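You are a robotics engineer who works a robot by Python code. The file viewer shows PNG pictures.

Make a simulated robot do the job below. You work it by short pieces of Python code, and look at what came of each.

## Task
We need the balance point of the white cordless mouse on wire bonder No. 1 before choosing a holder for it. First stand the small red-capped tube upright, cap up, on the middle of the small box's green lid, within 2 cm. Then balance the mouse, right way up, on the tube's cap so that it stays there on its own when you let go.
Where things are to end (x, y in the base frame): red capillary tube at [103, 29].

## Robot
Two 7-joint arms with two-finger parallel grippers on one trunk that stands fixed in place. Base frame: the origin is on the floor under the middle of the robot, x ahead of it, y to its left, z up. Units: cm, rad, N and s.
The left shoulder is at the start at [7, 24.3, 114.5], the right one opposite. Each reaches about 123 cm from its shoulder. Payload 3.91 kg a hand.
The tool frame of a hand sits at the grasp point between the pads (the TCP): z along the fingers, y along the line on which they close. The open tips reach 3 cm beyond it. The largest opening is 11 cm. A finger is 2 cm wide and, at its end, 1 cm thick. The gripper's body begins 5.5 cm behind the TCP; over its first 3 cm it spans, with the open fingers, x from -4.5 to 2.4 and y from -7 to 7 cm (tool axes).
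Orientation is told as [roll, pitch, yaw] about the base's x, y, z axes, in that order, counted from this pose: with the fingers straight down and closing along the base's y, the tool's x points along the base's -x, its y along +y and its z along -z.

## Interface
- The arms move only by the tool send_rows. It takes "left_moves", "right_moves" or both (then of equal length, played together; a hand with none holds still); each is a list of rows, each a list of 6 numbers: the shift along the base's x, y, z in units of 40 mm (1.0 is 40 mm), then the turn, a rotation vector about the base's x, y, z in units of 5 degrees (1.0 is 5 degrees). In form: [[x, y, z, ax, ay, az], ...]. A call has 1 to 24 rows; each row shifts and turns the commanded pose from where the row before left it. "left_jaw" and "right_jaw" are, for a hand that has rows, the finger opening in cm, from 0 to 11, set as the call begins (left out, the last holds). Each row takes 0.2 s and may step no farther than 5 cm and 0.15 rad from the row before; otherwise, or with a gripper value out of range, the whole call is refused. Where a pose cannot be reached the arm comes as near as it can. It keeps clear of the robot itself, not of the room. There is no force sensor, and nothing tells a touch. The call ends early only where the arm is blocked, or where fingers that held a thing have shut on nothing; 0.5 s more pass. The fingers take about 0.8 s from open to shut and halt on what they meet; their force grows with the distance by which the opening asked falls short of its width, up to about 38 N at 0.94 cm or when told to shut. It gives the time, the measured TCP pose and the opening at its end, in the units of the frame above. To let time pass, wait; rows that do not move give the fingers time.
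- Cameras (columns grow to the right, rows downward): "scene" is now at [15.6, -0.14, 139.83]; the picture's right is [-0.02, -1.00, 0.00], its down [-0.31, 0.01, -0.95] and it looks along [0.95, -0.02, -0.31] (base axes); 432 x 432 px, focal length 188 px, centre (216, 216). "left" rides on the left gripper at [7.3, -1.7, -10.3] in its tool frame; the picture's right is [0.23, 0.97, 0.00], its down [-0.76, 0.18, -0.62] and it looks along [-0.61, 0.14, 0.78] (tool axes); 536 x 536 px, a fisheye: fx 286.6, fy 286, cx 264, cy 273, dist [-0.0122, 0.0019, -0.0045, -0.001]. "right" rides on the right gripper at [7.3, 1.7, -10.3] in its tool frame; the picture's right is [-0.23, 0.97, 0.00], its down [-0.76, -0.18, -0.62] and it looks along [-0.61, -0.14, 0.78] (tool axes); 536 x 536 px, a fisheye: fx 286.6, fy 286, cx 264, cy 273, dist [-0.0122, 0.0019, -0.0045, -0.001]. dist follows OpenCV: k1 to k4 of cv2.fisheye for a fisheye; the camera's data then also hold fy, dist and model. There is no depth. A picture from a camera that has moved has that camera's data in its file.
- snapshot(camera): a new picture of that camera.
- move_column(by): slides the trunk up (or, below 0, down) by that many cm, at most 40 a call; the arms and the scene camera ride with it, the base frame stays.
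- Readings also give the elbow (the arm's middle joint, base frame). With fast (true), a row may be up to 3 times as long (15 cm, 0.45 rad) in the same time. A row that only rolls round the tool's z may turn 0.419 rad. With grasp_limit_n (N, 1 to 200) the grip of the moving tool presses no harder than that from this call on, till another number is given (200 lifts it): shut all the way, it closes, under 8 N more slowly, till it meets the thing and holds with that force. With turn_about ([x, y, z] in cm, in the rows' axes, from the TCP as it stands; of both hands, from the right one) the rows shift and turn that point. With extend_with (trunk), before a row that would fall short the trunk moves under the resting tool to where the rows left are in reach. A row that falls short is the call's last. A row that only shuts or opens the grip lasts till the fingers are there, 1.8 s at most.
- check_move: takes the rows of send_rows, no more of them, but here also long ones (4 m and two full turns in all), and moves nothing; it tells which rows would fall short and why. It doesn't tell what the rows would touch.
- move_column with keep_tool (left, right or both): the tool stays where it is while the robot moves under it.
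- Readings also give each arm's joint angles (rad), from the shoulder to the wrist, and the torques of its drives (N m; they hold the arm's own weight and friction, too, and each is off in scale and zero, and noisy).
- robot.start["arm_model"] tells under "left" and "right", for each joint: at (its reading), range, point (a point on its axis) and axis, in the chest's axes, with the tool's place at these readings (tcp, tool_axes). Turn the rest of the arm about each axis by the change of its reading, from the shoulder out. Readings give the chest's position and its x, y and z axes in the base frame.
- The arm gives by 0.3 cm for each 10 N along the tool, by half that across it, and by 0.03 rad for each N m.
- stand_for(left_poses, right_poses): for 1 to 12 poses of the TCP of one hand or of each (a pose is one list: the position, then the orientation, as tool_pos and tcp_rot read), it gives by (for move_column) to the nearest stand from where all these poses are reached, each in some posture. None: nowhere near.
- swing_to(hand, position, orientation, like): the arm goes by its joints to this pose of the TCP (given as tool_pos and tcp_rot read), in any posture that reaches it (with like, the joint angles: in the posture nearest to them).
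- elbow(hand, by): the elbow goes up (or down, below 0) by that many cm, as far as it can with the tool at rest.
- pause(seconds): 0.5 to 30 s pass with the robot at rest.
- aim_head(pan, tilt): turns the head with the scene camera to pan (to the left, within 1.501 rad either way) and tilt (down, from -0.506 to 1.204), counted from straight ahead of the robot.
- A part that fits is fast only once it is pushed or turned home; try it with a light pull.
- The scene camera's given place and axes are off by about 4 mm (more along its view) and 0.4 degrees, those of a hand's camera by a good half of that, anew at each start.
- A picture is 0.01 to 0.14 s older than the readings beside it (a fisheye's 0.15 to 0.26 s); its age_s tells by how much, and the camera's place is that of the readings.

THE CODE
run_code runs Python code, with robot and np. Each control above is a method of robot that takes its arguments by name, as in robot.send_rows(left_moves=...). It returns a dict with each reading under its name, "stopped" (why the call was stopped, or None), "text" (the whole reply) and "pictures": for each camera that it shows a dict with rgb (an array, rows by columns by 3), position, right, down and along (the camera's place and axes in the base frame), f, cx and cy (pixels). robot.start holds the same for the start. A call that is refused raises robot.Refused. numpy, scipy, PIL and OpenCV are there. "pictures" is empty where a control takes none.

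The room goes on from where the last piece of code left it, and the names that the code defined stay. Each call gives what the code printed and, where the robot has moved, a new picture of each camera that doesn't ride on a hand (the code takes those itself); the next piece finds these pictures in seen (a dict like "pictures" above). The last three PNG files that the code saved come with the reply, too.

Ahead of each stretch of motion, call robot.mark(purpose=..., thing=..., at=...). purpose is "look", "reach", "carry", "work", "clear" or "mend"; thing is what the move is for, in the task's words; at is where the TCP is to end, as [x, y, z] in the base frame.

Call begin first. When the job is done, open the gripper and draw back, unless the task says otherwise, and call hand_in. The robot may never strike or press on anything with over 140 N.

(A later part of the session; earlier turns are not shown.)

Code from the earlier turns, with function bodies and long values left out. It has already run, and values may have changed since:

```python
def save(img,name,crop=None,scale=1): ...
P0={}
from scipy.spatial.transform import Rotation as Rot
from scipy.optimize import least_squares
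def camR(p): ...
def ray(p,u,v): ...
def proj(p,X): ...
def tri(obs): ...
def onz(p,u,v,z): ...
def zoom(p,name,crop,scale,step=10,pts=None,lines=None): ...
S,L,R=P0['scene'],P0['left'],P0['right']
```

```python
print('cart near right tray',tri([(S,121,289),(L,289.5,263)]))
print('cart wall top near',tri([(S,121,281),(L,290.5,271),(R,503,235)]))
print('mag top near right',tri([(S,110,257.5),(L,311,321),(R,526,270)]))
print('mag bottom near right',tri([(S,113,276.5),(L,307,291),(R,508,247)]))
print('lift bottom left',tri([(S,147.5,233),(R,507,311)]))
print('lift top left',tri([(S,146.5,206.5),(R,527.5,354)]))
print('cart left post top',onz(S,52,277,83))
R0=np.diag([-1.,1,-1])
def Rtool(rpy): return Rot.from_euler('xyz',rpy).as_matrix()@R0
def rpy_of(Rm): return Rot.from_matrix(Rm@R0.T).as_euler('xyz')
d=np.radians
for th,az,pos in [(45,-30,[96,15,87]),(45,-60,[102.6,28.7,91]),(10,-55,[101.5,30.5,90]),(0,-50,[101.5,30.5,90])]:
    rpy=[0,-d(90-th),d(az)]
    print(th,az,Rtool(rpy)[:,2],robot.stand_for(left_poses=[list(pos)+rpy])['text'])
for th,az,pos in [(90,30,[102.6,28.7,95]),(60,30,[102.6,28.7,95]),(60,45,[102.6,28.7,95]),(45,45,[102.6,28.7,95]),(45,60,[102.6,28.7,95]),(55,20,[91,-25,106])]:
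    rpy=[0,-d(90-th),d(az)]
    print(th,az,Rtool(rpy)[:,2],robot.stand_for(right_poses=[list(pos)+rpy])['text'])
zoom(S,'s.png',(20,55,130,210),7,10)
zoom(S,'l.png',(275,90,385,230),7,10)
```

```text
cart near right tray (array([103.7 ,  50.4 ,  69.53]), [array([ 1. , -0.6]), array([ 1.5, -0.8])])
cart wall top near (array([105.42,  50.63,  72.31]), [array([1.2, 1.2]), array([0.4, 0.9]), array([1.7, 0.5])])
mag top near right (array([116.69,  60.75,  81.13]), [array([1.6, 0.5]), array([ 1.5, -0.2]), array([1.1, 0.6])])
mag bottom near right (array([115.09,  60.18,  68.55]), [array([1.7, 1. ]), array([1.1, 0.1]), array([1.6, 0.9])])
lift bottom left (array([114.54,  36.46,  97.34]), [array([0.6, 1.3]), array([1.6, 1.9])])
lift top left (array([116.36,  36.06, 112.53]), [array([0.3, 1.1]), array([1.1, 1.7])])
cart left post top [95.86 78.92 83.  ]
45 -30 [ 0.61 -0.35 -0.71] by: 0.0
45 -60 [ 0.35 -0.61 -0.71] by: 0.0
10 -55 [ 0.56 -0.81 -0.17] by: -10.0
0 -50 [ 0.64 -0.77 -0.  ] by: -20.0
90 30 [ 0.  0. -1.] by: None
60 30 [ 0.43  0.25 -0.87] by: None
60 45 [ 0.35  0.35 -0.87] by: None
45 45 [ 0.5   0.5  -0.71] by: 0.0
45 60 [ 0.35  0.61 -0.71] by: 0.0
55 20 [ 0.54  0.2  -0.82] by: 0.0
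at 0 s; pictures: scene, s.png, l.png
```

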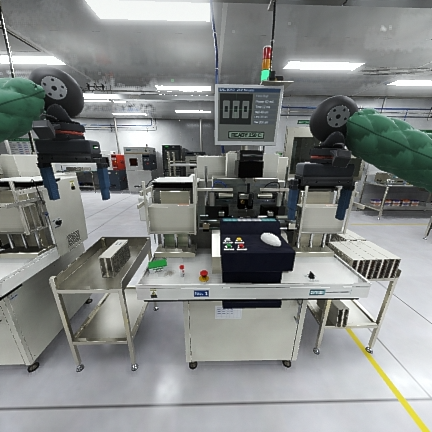

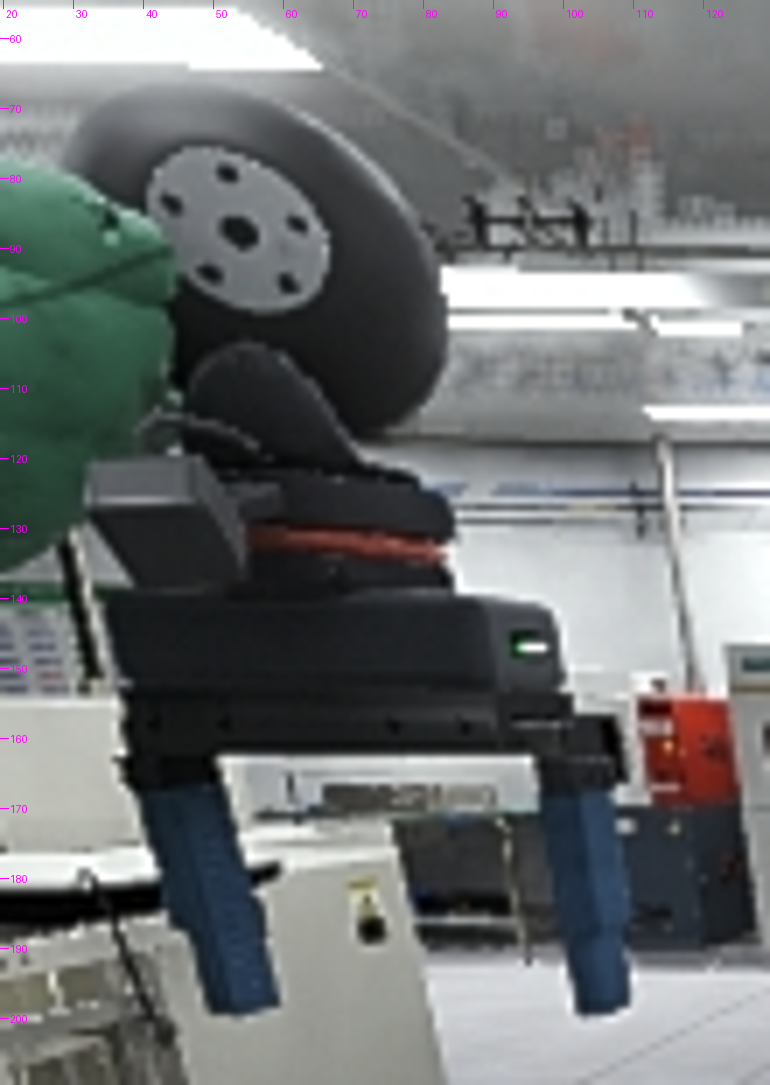

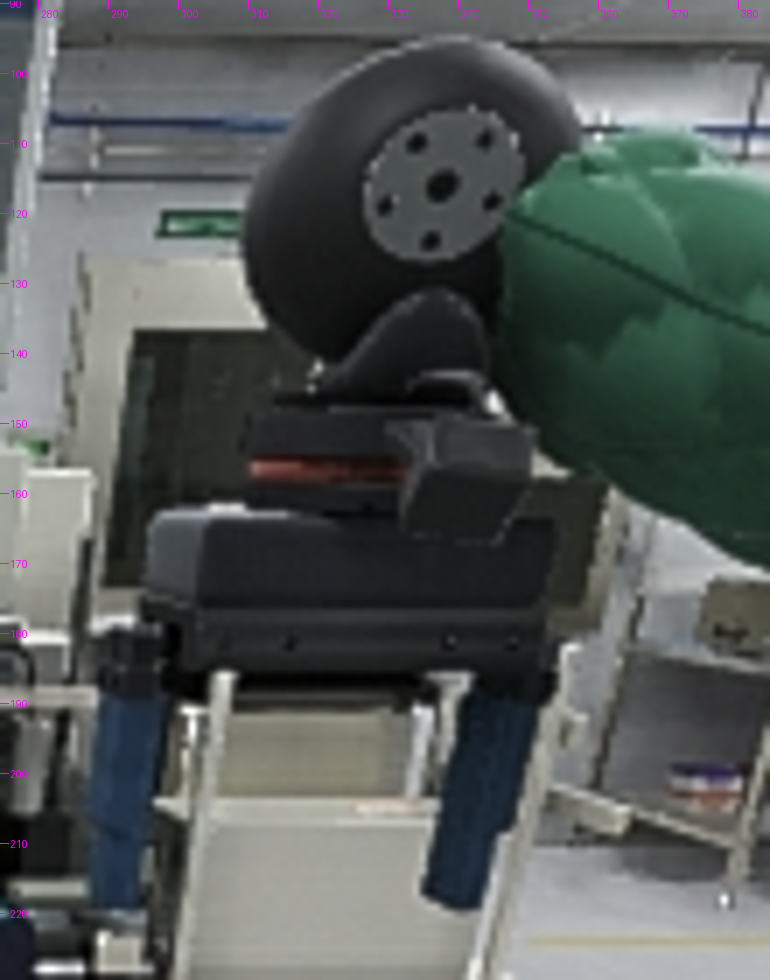

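```python
def gam(p,g=0.6):
    q=dict(p); q['rgb']=(255*(p['rgb']/255.)**g).astype(np.uint8); return q
zoom(gam(L),'s.png',(30,180,170,320),8,10)
zoom(gam(L),'l.png',(335,220,465,360),8,10)
```

```text
at 0 s; pictures: s.png, l.png
```

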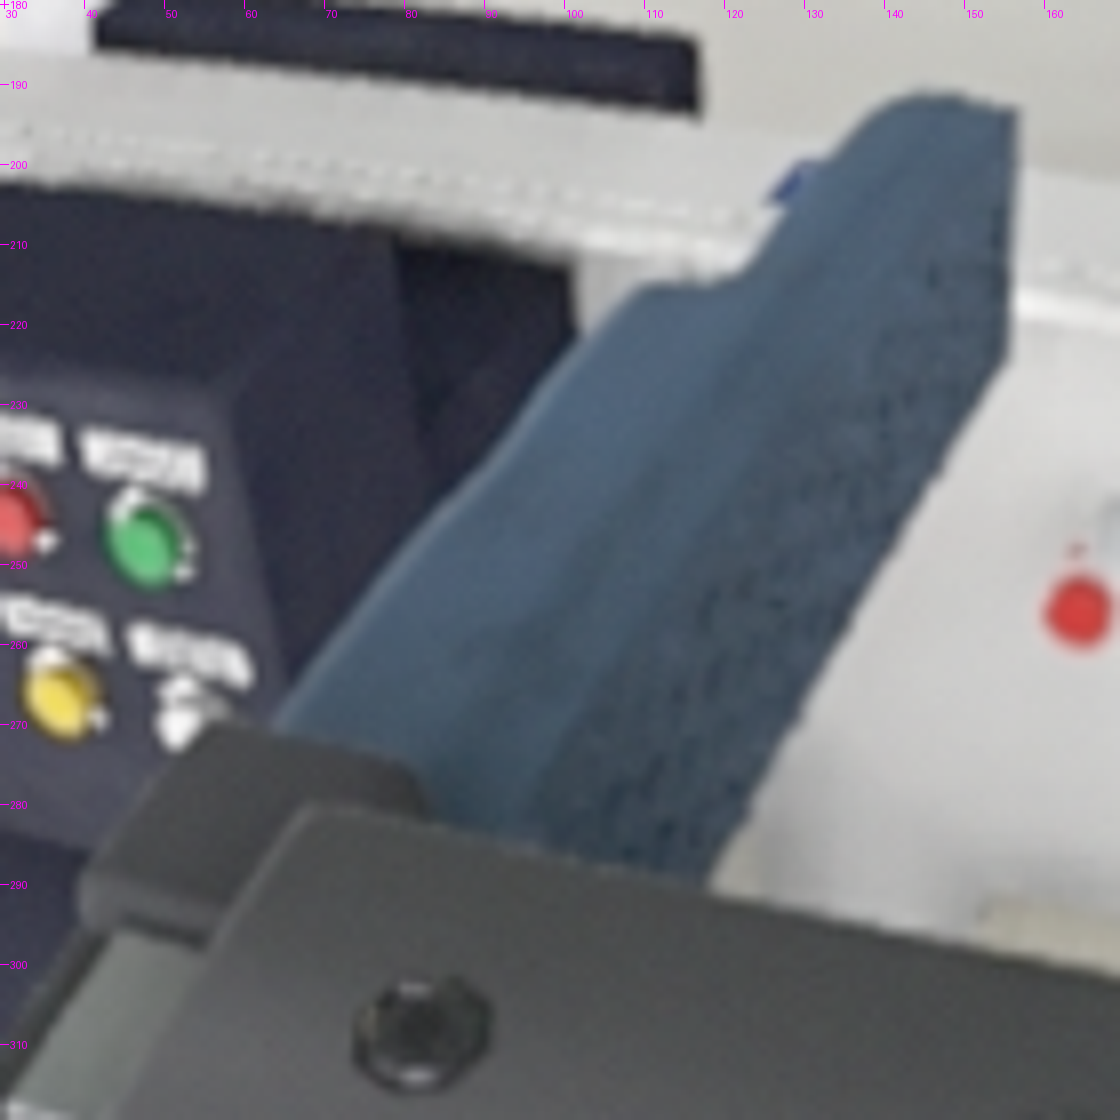

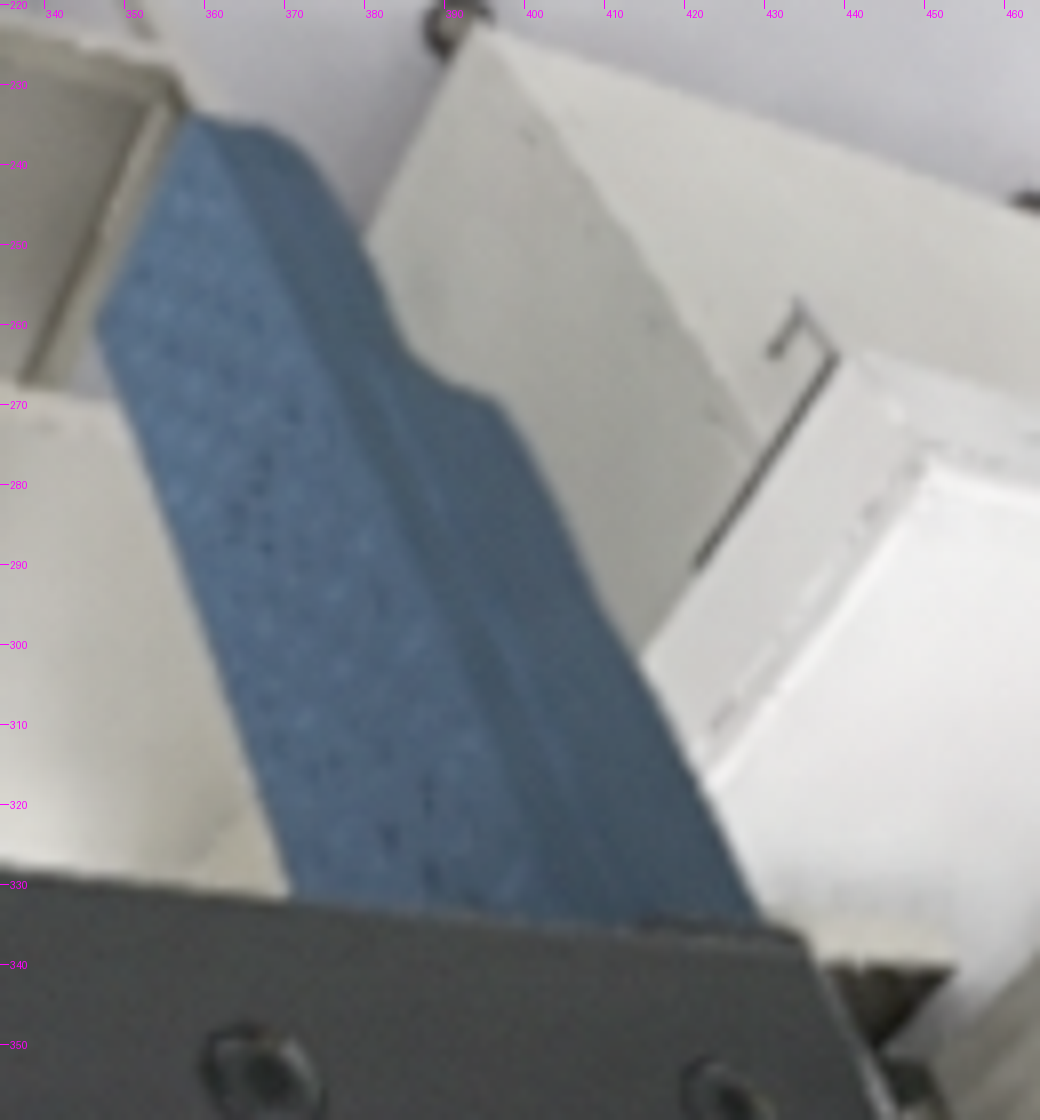

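```python
st=robot.start
def pose(r,h): return np.array(r[h+'_tool_pos'],float),Rtool(r[h+'_tcp_rot'])
def tool_y(p,r,h,u,v,y):
    t,Rm=pose(r,h); o,dd=ray(p,u,v); o=Rm.T@(o-t); dd=Rm.T@dd
    return o+dd*(y-o[1])/dd[1]
for uv in [(156.5,193),(155.5,224.5),(118.5,290),(95,285)]: print(tool_y(L,st,'left',*uv,-5.5))
for uv in [(359,233.5),(346.5,260),(371,331),(403,334)]: print(tool_y(L,st,'left',*uv,5.5))
for h,p in (('left',L),('right',R)):
    t,Rm=pose(st,h); print(h,Rm.T@(p['position']-t)); print(np.round(Rm.T@camR(p),4).T.tolist())
def Rta(th,az,roll=0):
    return Rtool([0,-d(90-th),d(az)])@Rot.from_euler('z',d(roll)).as_matrix()
def rows_between(p0,Ra,p1,Rb,n):
    dp=(np.array(p1)-np.array(p0))/n/4; rv=Rot.from_matrix(Rb@Ra.T).as_rotvec()/n/d(5)
    return [list(map(float,np.r_[dp,rv])) for i in range(n)]
def chain(start,wps):
    rows=[]; p,Rm=start
    for q,Rq,n in wps:
        rows+=rows_between(p,Rm,q,Rq,n); p,Rm=q,Rq
    return rows
rows=chain(pose(st,'left'),[([88,21,97],Rta(45,-35),5),([95,15.7,88],Rta(45,-35),2),([95,15.7,94],Rta(45,-35),1),([101.6,29.7,92],Rta(45,-50),3),([101.5,30.5,90],Rta(0,-50),9)])
print(robot.check_move(left_moves=rows)['text'])
rows=chain(pose(st,'right'),[([83,-28,115],Rta(45,20),4),([89.5,-26,106],Rta(45,20),2),([89.5,-26,112],Rta(45,20),1),([95,15,110],Rta(45,35),5),([101.5,27.7,95],Rta(45,40),4)])
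print(robot.check_move(right_moves=rows)['text'])
```

```text
[ 1.44 -5.5   1.62]
[-0.3  -5.5   1.66]
[-0.36 -5.5  -3.14]
[ 1.25 -5.5  -4.67]
[0.52 5.5  3.6 ]
[-1.45  5.5   3.61]
[-1.5   5.5  -2.04]
[ 0.38  5.5  -3.8 ]
left [  7.18  -1.74 -10.27]
[[0.2269, 0.974, -0.0011], [-0.7617, 0.1767, -0.6234], [-0.607, 0.1423, 0.7819]]
right [  7.29   1.74 -10.21]
[[-0.2256, 0.9741, -0.0001], [-0.7623, -0.1766, -0.6227], [-0.6066, -0.1404, 0.7825]]
every row is in reach
every row is in reach
at 0 s; pictures: scene
```

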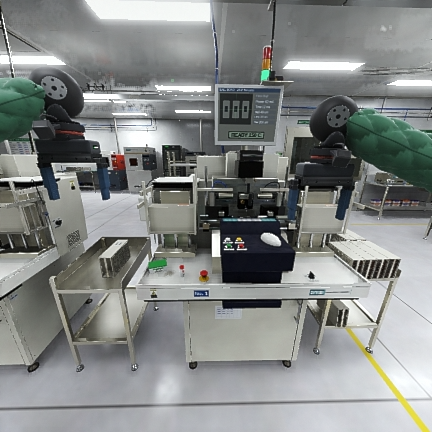

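```python
from scipy.interpolate import PchipInterpolator
LOG=[]   # (tag, cam, picture, readings)
for c in P0: LOG.append(dict(tag='start',cam=c,p=P0[c],r=st))
last=st
def snap(tag,cams=('left','right'),n=1):
    out={}
    for c in cams:
        acc=[]
        for i in range(n):
            r=robot.snapshot(camera=c); acc.append(r['pictures'][c]['rgb'].astype(float))
        p=dict(r['pictures'][c]); p['rgb']=np.clip(np.mean(acc,0)+.5,0,255).astype(np.uint8)
        LOG.append(dict(tag=tag,cam=c,p=p,r=last)); out[c]=p
    return out
CMD={h:pose(st,h) for h in ('left','right')}
CMD={h:(CMD[h][0],R0.copy()) for h in CMD}
def plan(h,wps,n=None,vmax=4.2,wmax=0.125,start=None):
    # smooth path through waypoints [(pos,R)], eased at both ends
    p0,Ra=start or CMD[h]
    Ps=[np.array(p0,float)]+[np.array(w[0],float) for w in wps]; Rs=[Ra]+[w[1] for w in wps]
    rv=[Rot.from_matrix(Rk@Ra.T).as_rotvec() for Rk in Rs]
    s=np.r_[0,np.cumsum([max(np.linalg.norm(Ps[i+1]-Ps[i])/vmax,np.linalg.norm(rv[i+1]-rv[i])/wmax,1e-4) for i in range(len(wps))])]
    f=PchipInterpolator(s,np.c_[np.array(Ps),np.array(rv)])
    n=n or 2
    while True:
        v=np.minimum(1,np.minimum(np.arange(n)+1,n-np.arange(n))/3.0); t=np.r_[0,np.cumsum(v)]/v.sum()
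        Q=f(t*s[-1]); rows=[]; ok=True
        for i in range(n):
            dp=Q[i+1,:3]-Q[i,:3]; dr=(Rot.from_rotvec(Q[i+1,3:])*Rot.from_rotvec(Q[i,3:]).inv()).as_rotvec()
            if np.linalg.norm(dp)>vmax*1.1 or np.linalg.norm(dr)>wmax*1.1: ok=False
            rows.append([float(x) for x in np.r_[dp/4,dr/d(5)]])
        if ok: return rows
        n+=1
def show(r,hs=('left','right')):
    print('t',r['clock'],'stopped',r['stopped'])
    for h in hs: print(h,r[h+'_tool_pos'],r[h+'_tcp_rot'],'open',r[h+'_opening'],'cmd',CMD[h][0],np.round(rpy_of(CMD[h][1]),3).tolist(),'\n  q',r[h+'_joint angles'],'elbow',r[h+'_elbow'],'tq',r[h+'_joint torques'])
def go(h,wps,n=None,jaw=None,check=True,**kw):
    global last
    rows=plan(h,wps,n,**{k:kw.pop(k) for k in ('vmax','wmax') if k in kw})
    assert len(rows)<=24,len(rows)
    if check:
        c=robot.check_move(**{h+'_moves':rows})['text']
        if 'every row is in reach' not in c: print('NOT MOVED',c); return None
    a={h+'_moves':rows}
    if jaw is not None: a[h+'_jaw']=jaw
    last=robot.send_rows(**a,**kw); CMD[h]=(np.array(wps[-1][0],float),wps[-1][1])
    print(len(rows),'rows'); show(last,(h,))
    return last
RL=Rta(20,-20)
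tube=np.array([96.0,15.0,86.2])
pre=tube-RL[:,2]*11+[0,0,3]
# whole planned sequence, checked only
rows=chain(CMD['left'],[(pre,RL,8),(tube-RL[:,2]*1.8,RL,2),(tube-RL[:,2]*1.8+[0,0,6],RL,1),([101.8,30.2,93],Rta(20,-60),4),([101.8,30.2,90.3],Rta(20,-60),1),([101.8,30.2,90.5],Rta(0,-60),4)])
c=robot.check_move(left_moves=rows); print(c['text'],c.keys())
rows=chain(CMD['right'],[([83,-28,115],Rta(45,20),4),([89.5,-26,106],Rta(45,20),2),([89.5,-26,112],Rta(45,20),1),([95,15,110],Rta(45,30),5),([101.5,28,94],Rta(45,30),4)])
print(robot.check_move(right_moves=rows)['text'])
print(pre,len(plan('left',[(pre,RL)])))
if 'every row' in c['text']:
    robot.mark(purpose='reach',thing='small red-capped tube',at=[float(x) for x in tube-RL[:,2]*1.8])
    go('left',[(pre,RL)],jaw=5.5)
    A=snap('pre1',('left',),4)
    save(A['left']['rgb'],'l.png',None,2)
```

```text
every row is in reach dict_keys(['stopped', 'text', 'every row is in reach', 'pictures'])
every row is in reach
[86.29 18.54 92.96] 13
13 rows
t 3.1 stopped None
left [86.22, 18.59, 92.88] [-0.002, -1.216, -0.348] open 5.55 cmd [86.29 18.54 92.96] [-0.0, -1.222, -0.349] 
  q [1.278, 0.942, -1.492, 1.983, 0.218, -0.724, 1.281] elbow [40.33, 65.6, 105.08] tq [36.21, 8.85, 25.25, 3.69, -0.48, -0.29, 0.11]
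at 3 s; pictures: scene, l.png
```

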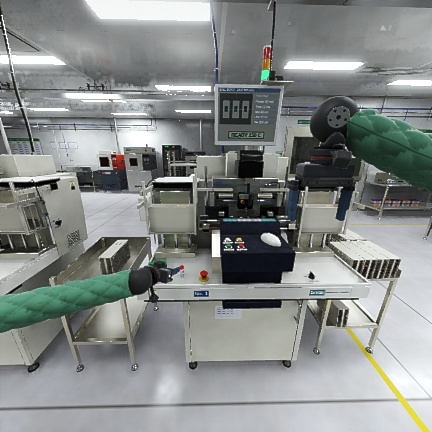

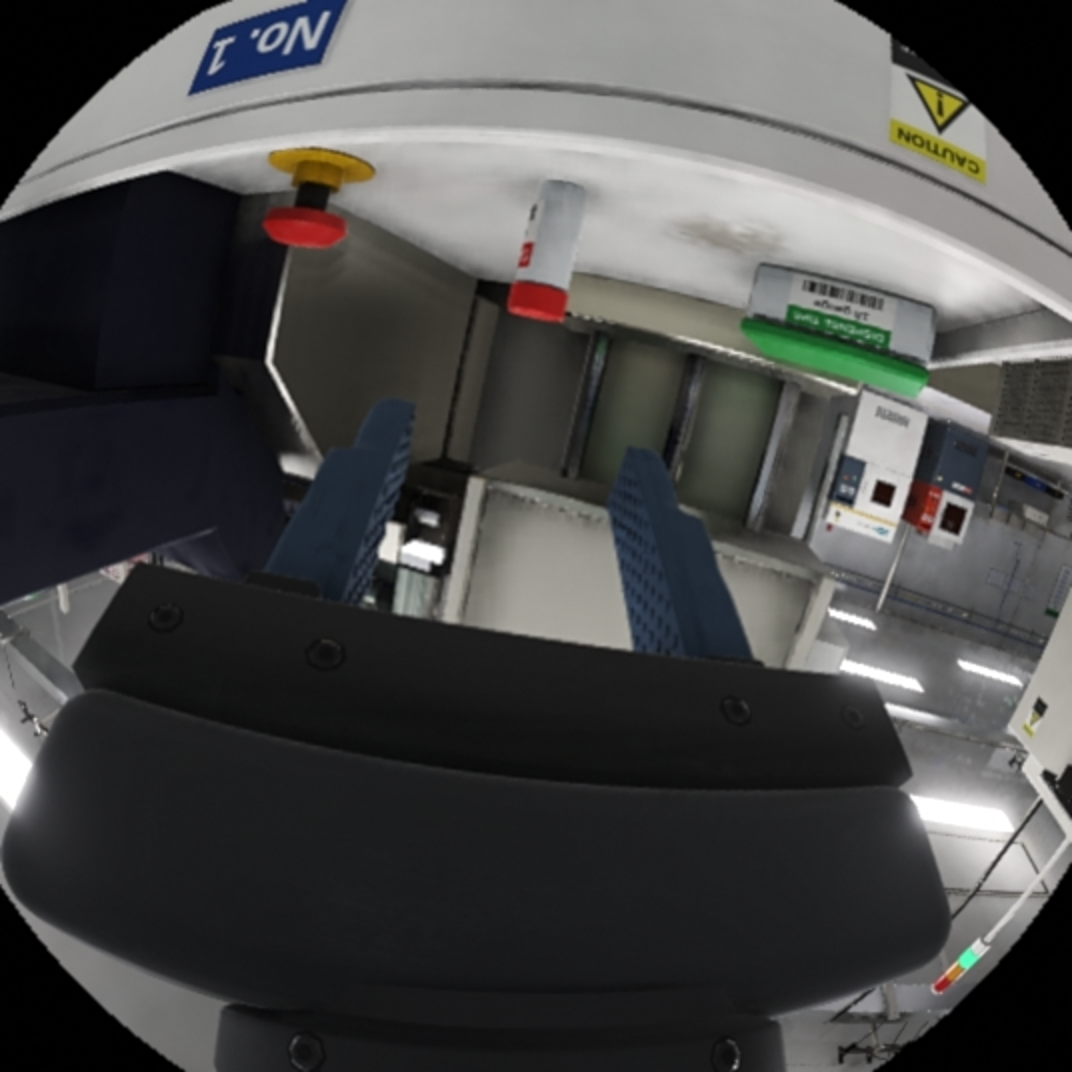

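```python
L1=A['left']; r1=last
print({k:v for k,v in L1.items() if k!='rgb'})
zoom(L1,'s.png',(235,80,315,170),11,5)
zoom(L1,'l.png',(360,120,480,210),10,5)
zoom(gam(L1),'r.png',(150,190,370,340),6,10)
```

```text
{'position': array([74.42, 21.18, 89.78]), 'right': array([ 0.26,  0.94, -0.21]), 'down': array([-0.24,  0.28,  0.93]), 'along': array([ 0.94, -0.19,  0.3 ]), 'f': 286.6, 'cx': 264.0, 'cy': 273.0, 'fy': 286.0, 'dist': array([-0.01,  0.  , -0.  , -0.  ]), 'model': 'fisheye', 'age_s': 0.193}
at 3 s; pictures: s.png, l.png, r.png
```

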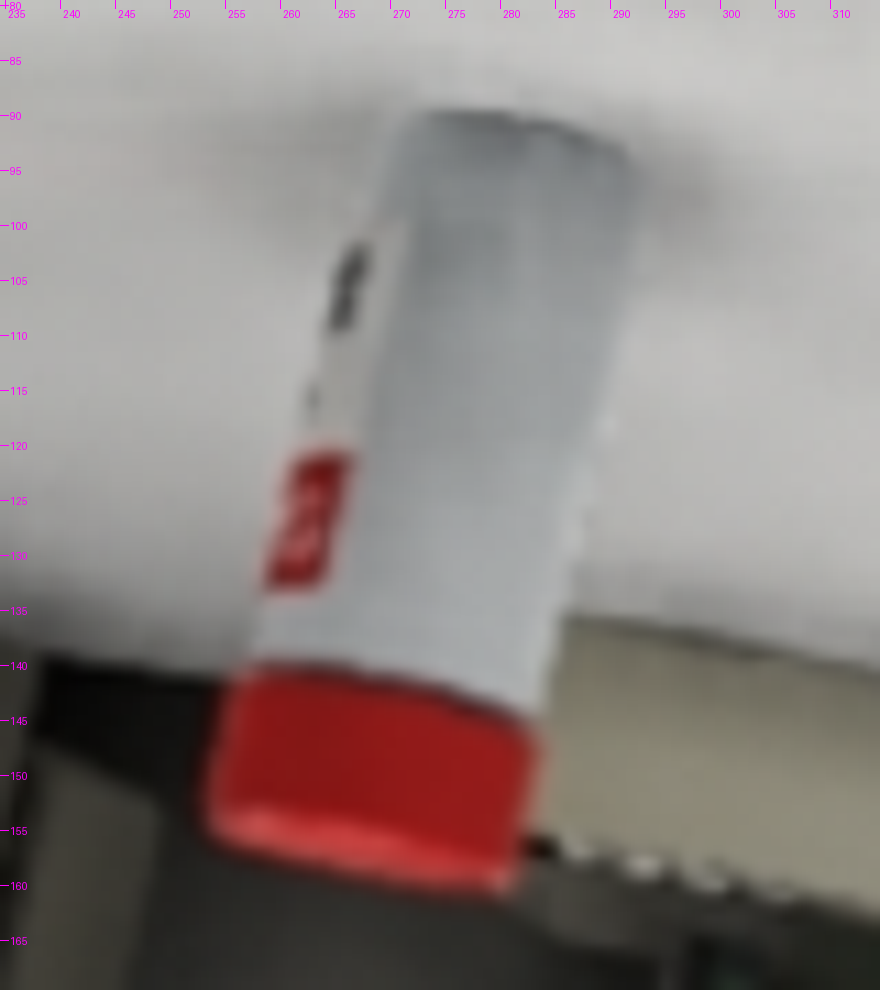

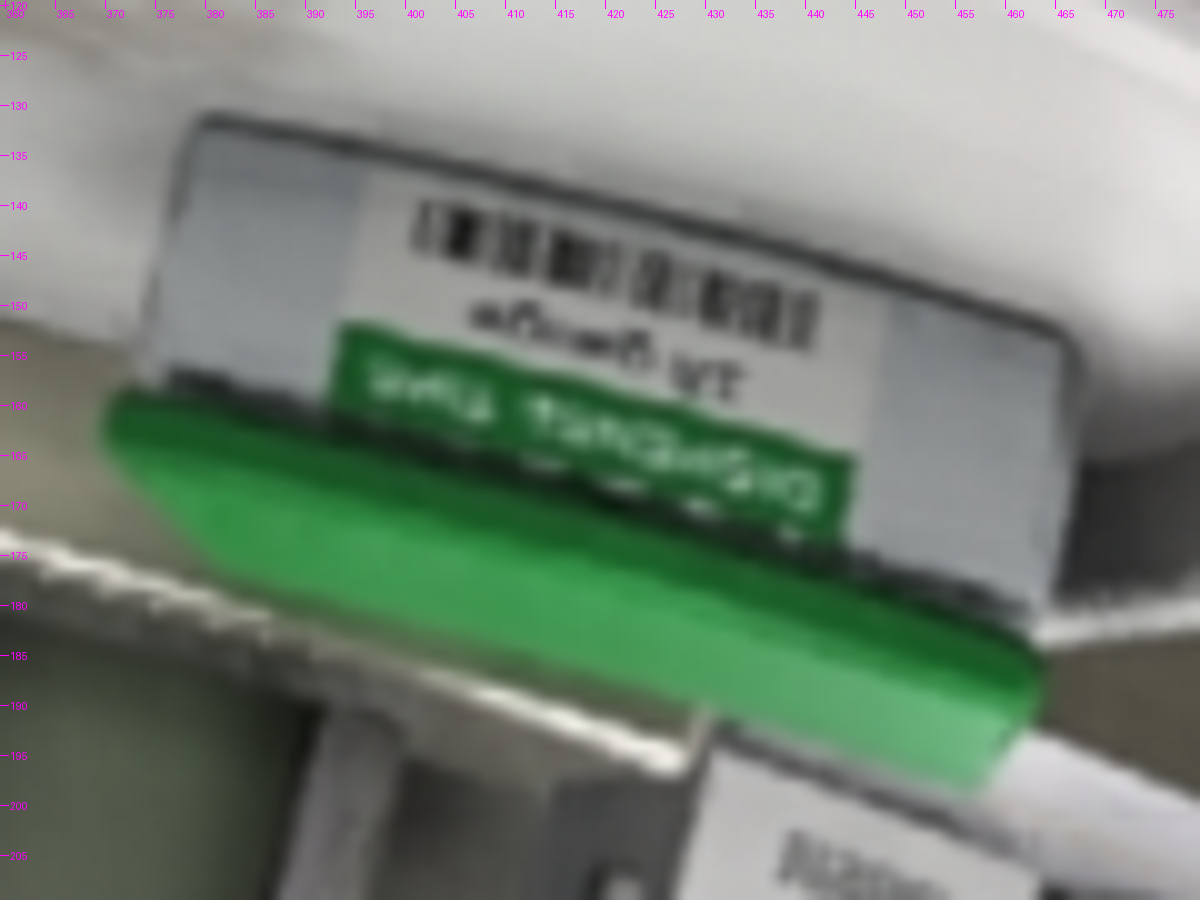

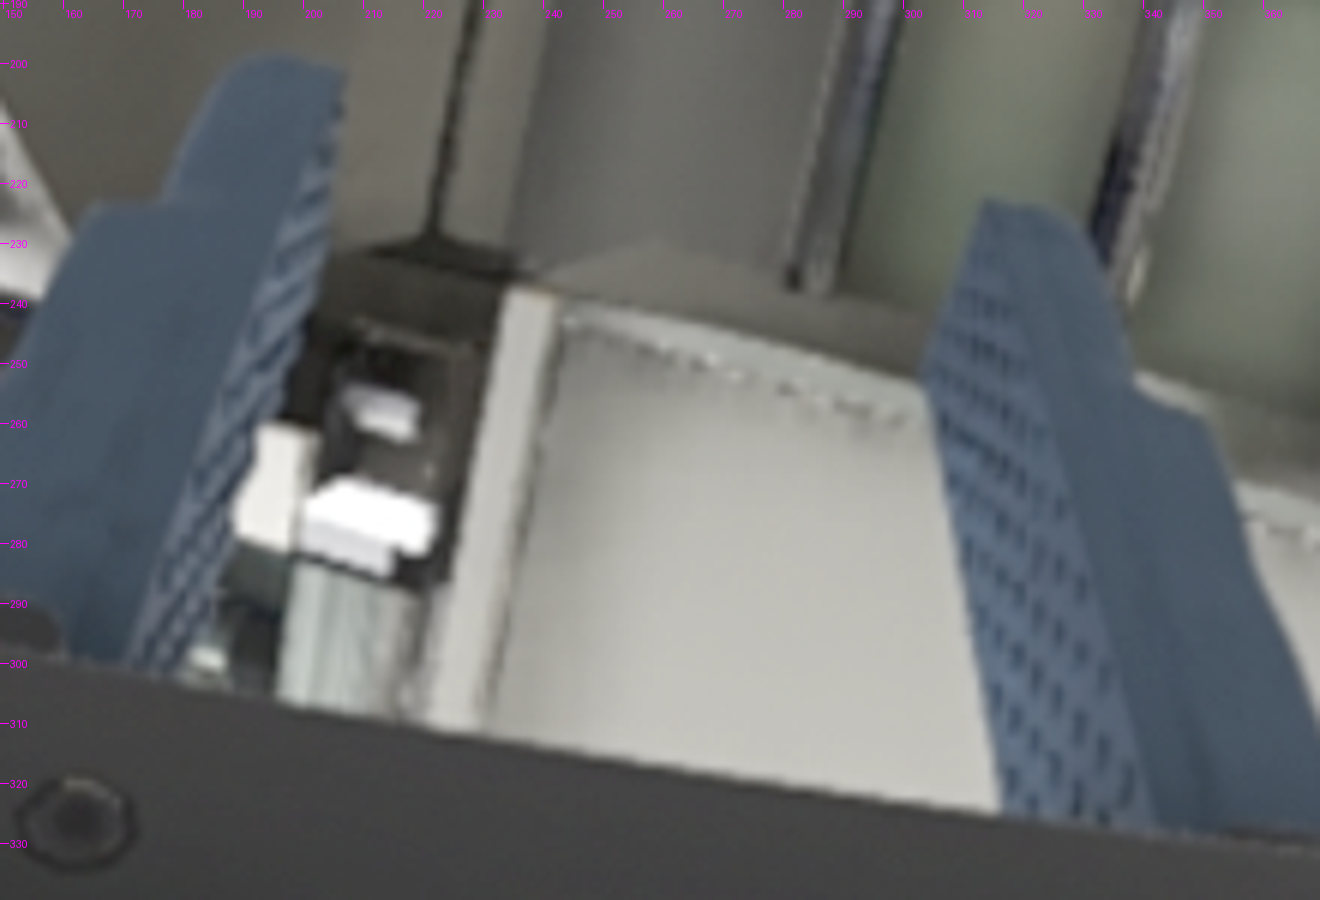

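```python
zoom(gam(R),'r.png',(90,210,200,340),8,10)
zoom(gam(R),'l.png',(355,175,475,300),8,10)
for p,c in ((S,'scene'),(L,'left'),(R,'right'),(L1,'left')): p['cam']=c
def toolpic(p,h):
    q=dict(p); s=-1 if h=='left' else 1
    q['position']=np.array([7.27,1.72*s,-10.27])
    M=np.array([[-s*0.2262,0.9741,0],[-0.7620,-s*0.1769,-0.6230],[-0.6068,-s*0.1409,0.7822]]).T
    U,_,Vt=np.linalg.svd(M); M=U@Vt
    q['right'],q['down'],q['along']=M.T; q['cam']=h
    return q
TL,TR=toolpic(L,'left'),toolpic(R,'right')
CAL={c:np.zeros(6) for c in ('scene','left','right')}
def cor(p,cal=None):
    x=(cal or CAL)[p['cam']]; q=dict(p); M=camR(p); U,_,Vt=np.linalg.svd(M); M=U@Vt
    q['position']=np.array(p['position'])+M@x[:3]; M=M@Rot.from_rotvec(x[3:]).as_matrix()
    q['right'],q['down'],q['along']=M.T
    return q
PT={
 'captop':[(S,181.2,265.7),(L,164.2,257),(R,451.7,255.2),(L1,267.3,157.3)],
 'lidNR':[(S,166.3,264.5),(L,196.8,272.7),(R,469.3,260.3),(L1,370,164)],
 'lidNL':[(S,148,267.5),(L,229.8,269.3),(R,491.7,248),(L1,463,190.7)],
 'lidFL':[(S,148,261.8),(L,234.3,286.3),(R,493,262),(L1,457.5,199.3)],
 'lidFR':[(S,165,258.5),(L,202.3,289.3),(R,470.3,274.3),(L1,382,176.7)],
 'boxNRb':[(R,464,253.3),(L1,379,130.7)],
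 'boxNLb':[(R,486.5,241.7),(L1,466.5,152.7),(L,231,262.3)],
 'tcorner':[(S,136.5,284),(L,249,233.5),(R,501,212.5)],
 'red':[(S,240.5,245),(L,30.3,244.3),(R,374,290.8)],
 'lab':[(S,241.3,248.7),(L,30,233.8),(R,373.5,279.3)],
 'magT':[(S,110,257.5),(L,311,321),(R,526,270)],
 'magB':[(S,113,276.5),(L,307,291),(R,508,247)],
 'wh1':[(S,134,366.5),(L,282,191.3),(R,424.3,168.3)],
 'wh2':[(S,79.5,367.7),(L,345.3,207),(R,474.7,164.7)],
 'caut':[(S,153,292.3),(R,475,205.7),(L1,468,47.5)],
}
FING=[(TL,1,-5.5,156.5,193),(TL,-1,-5.5,155.5,224.5),(TL,1,5.5,359,233.5),(TL,-1,5.5,346.5,260),
      (TL,1,-2.77,207.3,201.3),(TL,1,2.77,313.5,222.5),(TL,-1,2.77,303,252),(TL,-1,-2.77,203.3,233.5)]
def BA(verbose=True):
    global CAL,PX,FG
    names=list(PT); X0=np.array([tri(PT[n])[0] for n in names])
    def un(x): return {c:x[6*i:6*i+6] for i,c in enumerate(('scene','left','right'))},x[18:21],x[21:].reshape(-1,3)
    def res(x):
        cal,fg,X=un(x); out=[]
        for c in cal:
            k=1 if c=='scene' else .6
            out+=list(cal[c][:3]/(.4*k))+list(cal[c][3:]/d(.4*k))
        out+=[(fg[0]-1)/.1,(fg[1]-3)/.1,fg[2]/.05]
        for n,Xi in zip(names,X):
            for p,u,v in PT[n]: out+=list((proj(cor(p,cal),Xi)[0]-[u,v])/.5)
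        for p,sx,y,u,v in FING: out+=list((proj(cor(p,cal),[sx*fg[0],y+np.sign(y)*fg[2],fg[1]])[0]-[u,v])/.6)
        return np.array(out)
    s=least_squares(res,np.r_[np.zeros(18),1,3,0,X0.ravel()],loss='soft_l1',f_scale=2)
    CAL,FG,X=un(s.x); PX=dict(zip(names,X))
    sd=np.sqrt(np.diag(np.linalg.inv(s.jac.T@s.jac))); cs,_,Xs=un(sd)
    if verbose:
        for c in CAL: print(c,CAL[c][:3],np.degrees(CAL[c][3:]),'sd',cs[c][:3],np.degrees(cs[c][3:]))
        print('fing',FG,[np.round(proj(cor(p),[sx*FG[0],y+np.sign(y)*FG[2],FG[1]])[0]-[u,v],1).tolist() for p,sx,y,u,v in FING])
        for n,e in zip(names,Xs): print(n,PX[n],e,[np.round(proj(cor(p),PX[n])[0]-[u,v],1).tolist() for p,u,v in PT[n]])
BA()
print('lid centre',np.mean([PX[k] for k in ('lidNR','lidNL','lidFL','lidFR')],0))
t,Rm=pose(r1,'left'); print(Rm.T@(L1['position']-t)); print(np.round(Rm.T@camR(L1),4).T.tolist())
```

```text
scene [-0.32  0.22  0.07] [-0.14  0.47 -0.36] sd [0.3  0.28 0.32] [0.19 0.2  0.18]
left [ 0.39  0.04 -0.04] [-0.08 -0.07  0.15] sd [0.03 0.07 0.09] [0.14 0.1  0.11]
right [-0.11  0.11 -0.01] [-0.2   0.04 -0.02] sd [0.21 0.16 0.21] [0.18 0.13 0.15]
fing [0.96 2.92 0.05] [[0.2, 0.1], [0.1, 0.3], [0.0, 0.0], [-0.1, 0.7], [0.1, -0.1], [0.1, 0.0], [-0.1, -0.3], [-0.2, -0.7]]
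captop [96.69 15.16 87.48] [0.19 0.07 0.06] [[-0.6, 0.0], [0.5, 0.1], [0.6, 0.6], [-0.3, -0.2]]
lidNR [101.45  23.42  85.42] [0.23 0.07 0.08] [[-0.0, -0.3], [0.1, -0.2], [-0.2, 0.1], [0.0, 0.0]]
lidNL [98.56 31.78 85.43] [0.23 0.12 0.08] [[0.3, -0.1], [0.1, 0.3], [0.7, -0.4], [-0.1, -0.1]]
lidFL [103.92  33.67  85.58] [0.25 0.13 0.09] [[-0.1, -0.3], [-0.4, 0.3], [-0.1, -0.3], [0.2, -0.0]]
lidFR [106.92  25.4   85.56] [0.25 0.09 0.09] [[-0.1, -0.0], [0.1, 0.0], [0.3, 0.0], [-0.1, -0.1]]
boxNRb [101.46  23.61  81.99] [0.3  0.08 0.11] [[-0.2, -0.1], [0.0, 0.1]]
boxNLb [98.91 31.63 81.91] [0.26 0.13 0.11] [[-1.1, 0.1], [0.4, 0.1], [-0.6, 0.0]]
tcorner [88.67 34.57 82.99] [0.26 0.17 0.28] [[-0.7, 0.4], [-0.5, 0.6], [-0.0, -0.4]]
red [ 87.01 -12.26 103.55] [0.21 0.13 0.17] [[-0.1, 0.1], [0.0, -0.2], [0.0, 0.2]]
lab [ 84.84 -12.23 102.92] [0.2  0.13 0.17] [[-0.2, 0.2], [-0.1, 0.1], [-0.0, -0.0]]
magT [117.44  60.93  80.56] [0.55 0.4  0.45] [[0.3, -0.6], [0.4, -0.5], [-0.1, 0.3]]
magB [116.03  60.51  67.56] [0.56 0.4  0.52] [[0.3, 0.2], [0.2, -0.3], [0.2, 0.4]]
wh1 [107.04  52.38   1.92] [0.68 0.48 1.18] [[0.2, 0.3], [-0.0, 0.1], [0.3, 0.0]]
wh2 [106.89  88.72   2.3 ] [0.75 0.83 1.33] [[0.1, 0.0], [0.1, 0.1], [0.0, -0.1]]
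caut [87.79 26.7  79.12] [0.38 0.15 0.31] [[0.4, 0.2], [-0.7, -0.3], [0.1, 0.2]]
lid centre [102.71  28.57  85.5 ]
[  7.07  -1.61 -10.15]
[[0.2259, 0.9741, 0.0002], [-0.7625, 0.177, -0.6223], [-0.6062, 0.1404, 0.7828]]
at 3 s; pictures: r.png, l.png
```

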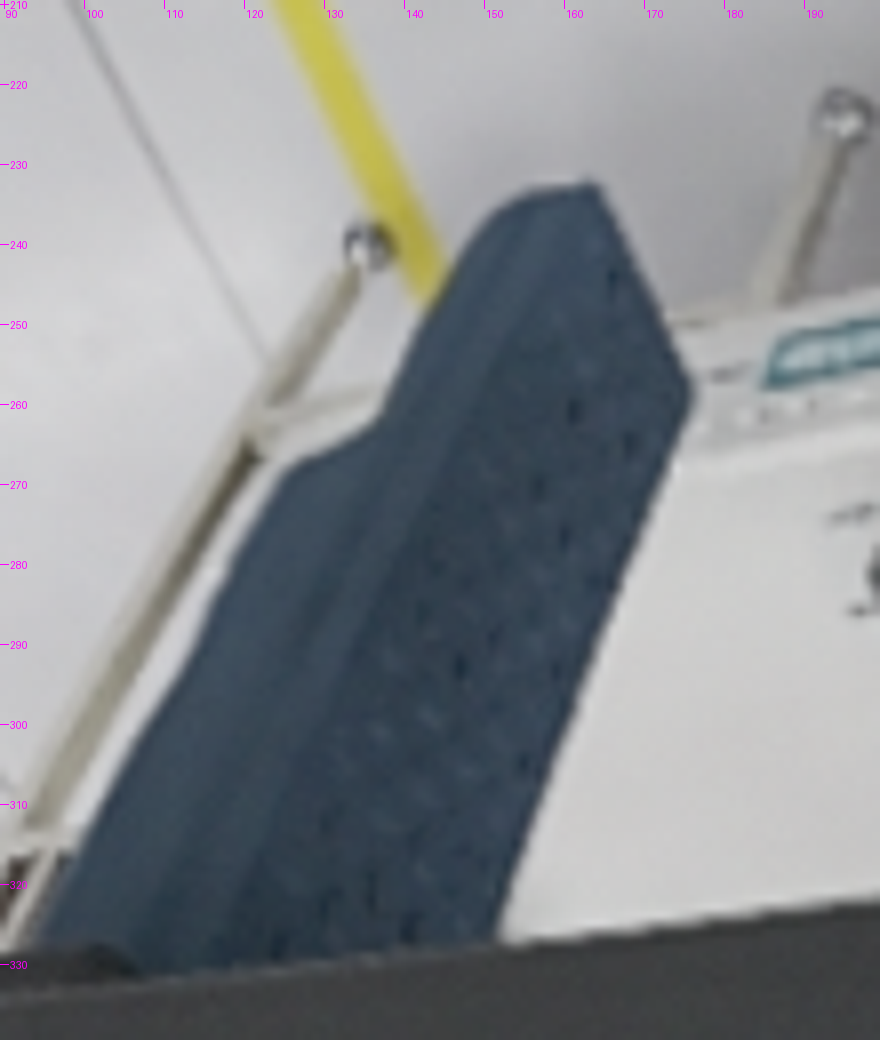

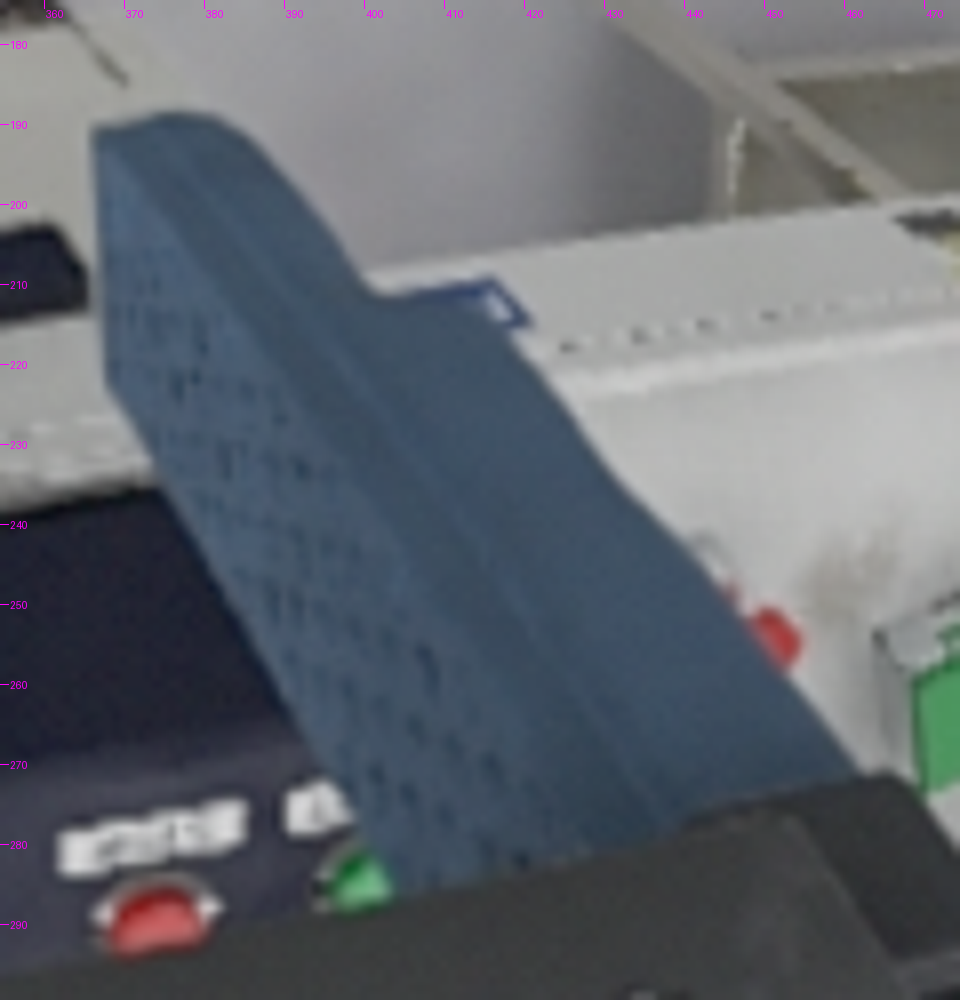

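```python
FING+=[(TR,1,-5.5,164,232),(TR,-1,-5.5,176.2,258.8),(TR,1,5.5,365.8,190.3),(TR,-1,5.5,367.6,222.3)]
BA()
def circ(c,r,n=40):
    a=np.linspace(0,2*np.pi,n); return np.c_[c[0]+r*np.cos(a),c[1]+r*np.sin(a),np.full(n,c[2])]
c=PX['captop']; q=cor(L1)
zoom(L1,'s.png',(235,80,315,170),11,5,lines=[proj(q,circ(c,1.1)),proj(q,circ(c-[0,0,1.1],1.1)),proj(q,circ(c-[0,0,5.5],1.0))])
for uv in [(264,63),(264,44),(160,66),(160,50),(430,100),(440,88),(520,177),(520,170)]: print(uv,onz(q,*uv,83),onz(q,*uv,82))
```

```text
scene [-0.33  0.21  0.08] [-0.14  0.46 -0.37] sd [0.3  0.27 0.31] [0.19 0.19 0.16]
left [ 0.39  0.04 -0.04] [-0.07 -0.07  0.14] sd [0.03 0.07 0.08] [0.14 0.09 0.09]
right [-0.07  0.11 -0.01] [-0.2   0.03 -0.04] sd [0.03 0.07 0.08] [0.17 0.07 0.1 ]
fing [0.96 2.92 0.05] [[0.2, 0.1], [0.1, 0.2], [0.0, 0.1], [-0.1, 0.6], [0.1, -0.1], [0.0, 0.1], [-0.1, -0.4], [-0.2, -0.7], [-0.3, -0.1], [0.4, 0.1], [0.1, 0.0], [-0.1, -0.1]]
captop [96.68 15.16 87.48] [0.18 0.07 0.06] [[-0.6, 0.0], [0.5, 0.1], [0.6, 0.6], [-0.3, -0.2]]
lidNR [101.44  23.42  85.42] [0.22 0.07 0.07] [[-0.0, -0.3], [0.1, -0.2], [-0.2, 0.1], [0.0, 0.0]]
lidNL [98.54 31.78 85.43] [0.22 0.12 0.08] [[0.3, -0.1], [0.1, 0.2], [0.7, -0.4], [-0.1, -0.1]]
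lidFL [103.91  33.67  85.58] [0.23 0.13 0.08] [[-0.1, -0.3], [-0.5, 0.3], [-0.1, -0.3], [0.2, -0.0]]
lidFR [106.9   25.4   85.56] [0.23 0.09 0.08] [[-0.1, -0.0], [0.1, 0.0], [0.3, 0.0], [-0.1, -0.1]]
boxNRb [101.45  23.61  81.99] [0.29 0.07 0.1 ] [[-0.2, -0.1], [0.0, 0.1]]
boxNLb [98.9  31.62 81.91] [0.25 0.13 0.11] [[-1.1, 0.1], [0.4, 0.1], [-0.6, 0.0]]
tcorner [88.66 34.57 82.99] [0.26 0.17 0.27] [[-0.7, 0.4], [-0.5, 0.6], [-0.0, -0.4]]
red [ 86.99 -12.25 103.57] [0.17 0.09 0.15] [[-0.1, 0.1], [0.0, -0.2], [0.0, 0.2]]
lab [ 84.82 -12.22 102.93] [0.16 0.08 0.15] [[-0.2, 0.2], [-0.1, 0.1], [-0.0, -0.0]]
magT [117.43  60.93  80.54] [0.54 0.4  0.43] [[0.3, -0.6], [0.4, -0.5], [-0.1, 0.3]]
magB [116.03  60.51  67.55] [0.55 0.4  0.51] [[0.3, 0.2], [0.2, -0.3], [0.2, 0.5]]
wh1 [107.03  52.37   1.9 ] [0.67 0.47 1.16] [[0.2, 0.3], [-0.1, 0.1], [0.3, 0.0]]
wh2 [106.89  88.72   2.25] [0.73 0.82 1.29] [[0.1, 0.0], [0.1, 0.1], [0.1, -0.1]]
caut [87.78 26.7  79.13] [0.36 0.15 0.3 ] [[0.4, 0.2], [-0.7, -0.3], [0.1, 0.2]]
(264, 63) [88.54 16.17 83.  ] [90.63 15.37 82.  ]
(264, 44) [86.27 16.8  83.  ] [88.02 16.09 82.  ]
(160, 66) [88.77  9.14 83.  ] [90.89  7.29 82.  ]
(160, 50) [86.45 10.78 83.  ] [88.23  9.17 82.  ]
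(430, 100) [88.82 25.   83.  ] [90.96 25.51 82.  ]
(440, 88) [87.03 24.99 83.  ] [88.9 25.5 82. ]
(520, 177) [94.95 35.32 83.  ] [98.   37.37 82.  ]
(520, 170) [93.38 34.17 83.  ] [96.2  36.05 82.  ]
at 3 s; pictures: s.png
```

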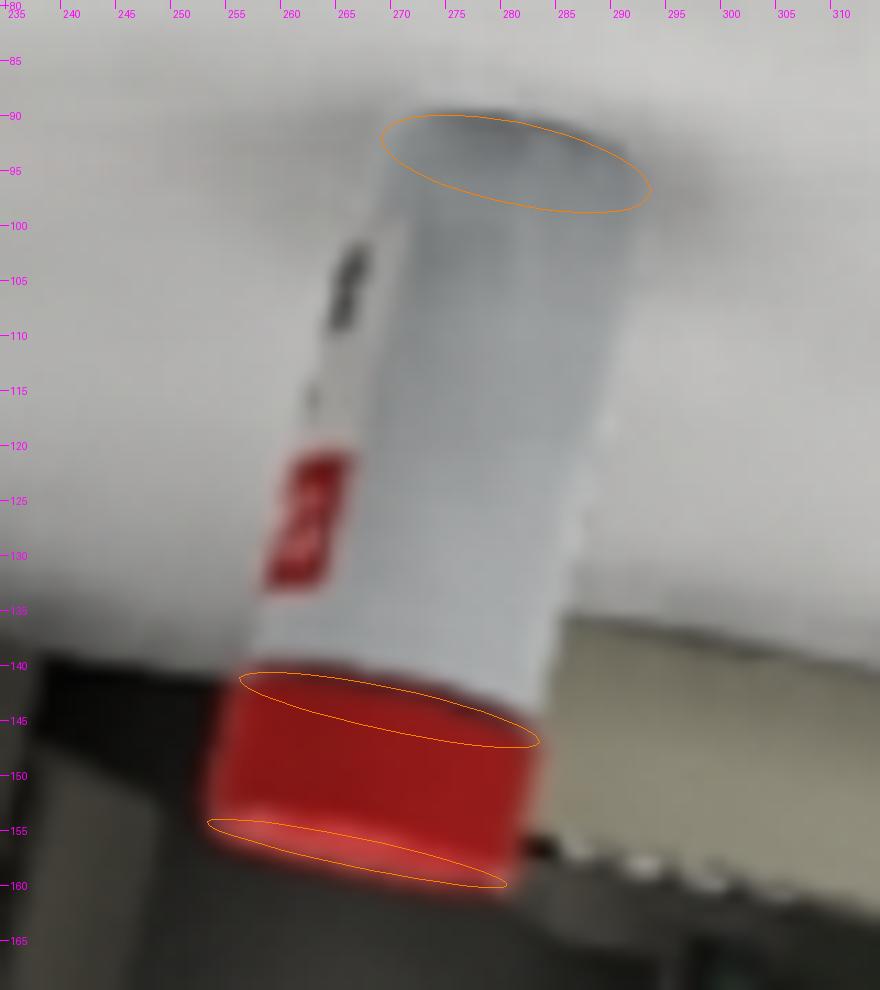

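```python
tube=np.array([96.68,15.16,84.9])
gl=tube-RL[:,2]*1.7
robot.mark(purpose='reach',thing='small red-capped tube',at=[float(x) for x in gl])
go('left',[(gl-RL[:,2]*3.5+[0,0,1.0],RL),(gl,RL)],n=7)
A=snap('grasp1',('left',),4); L2=A['left']; L2['cam']='left'; r2=last
def tcp_from(p):
    T=TL if p['cam']=='left' else TR
    M=camR(p); U,_,Vt=np.linalg.svd(M); Rm=U@Vt@camR(T).T
    return np.array(p['position'])-Rm@T['position'],Rm
t,Rm=tcp_from(L2); print(t,np.round(rpy_of(Rm),4).tolist())
q=cor(L2)
save(L2['rgb'],'l.png',None,2)
zoom(L2,'s.png',(170,130,360,320),6,10,lines=[proj(q,circ(c,1.15)),proj(q,circ(c-[0,0,1.2],1.15)),proj(q,circ(c-[0,0,5.5],1.0))])
```

```text
7 rows
t 5.5 stopped None
left [95.1, 15.84, 85.69] [0.0, -1.218, -0.348] open 5.55 cmd [95.18 15.71 85.48] [-0.0, -1.222, -0.349] 
  q [1.227, 0.782, -1.504, 1.716, 0.136, -0.613, 1.312] elbow [45.6, 59.99, 100.73] tq [41.53, 9.14, 25.88, 4.97, -0.5, -0.41, 0.02]
[95.12 15.89 85.54] [-0.0042, -1.2187, -0.3451]
at 6 s; pictures: scene, l.png, s.png
```

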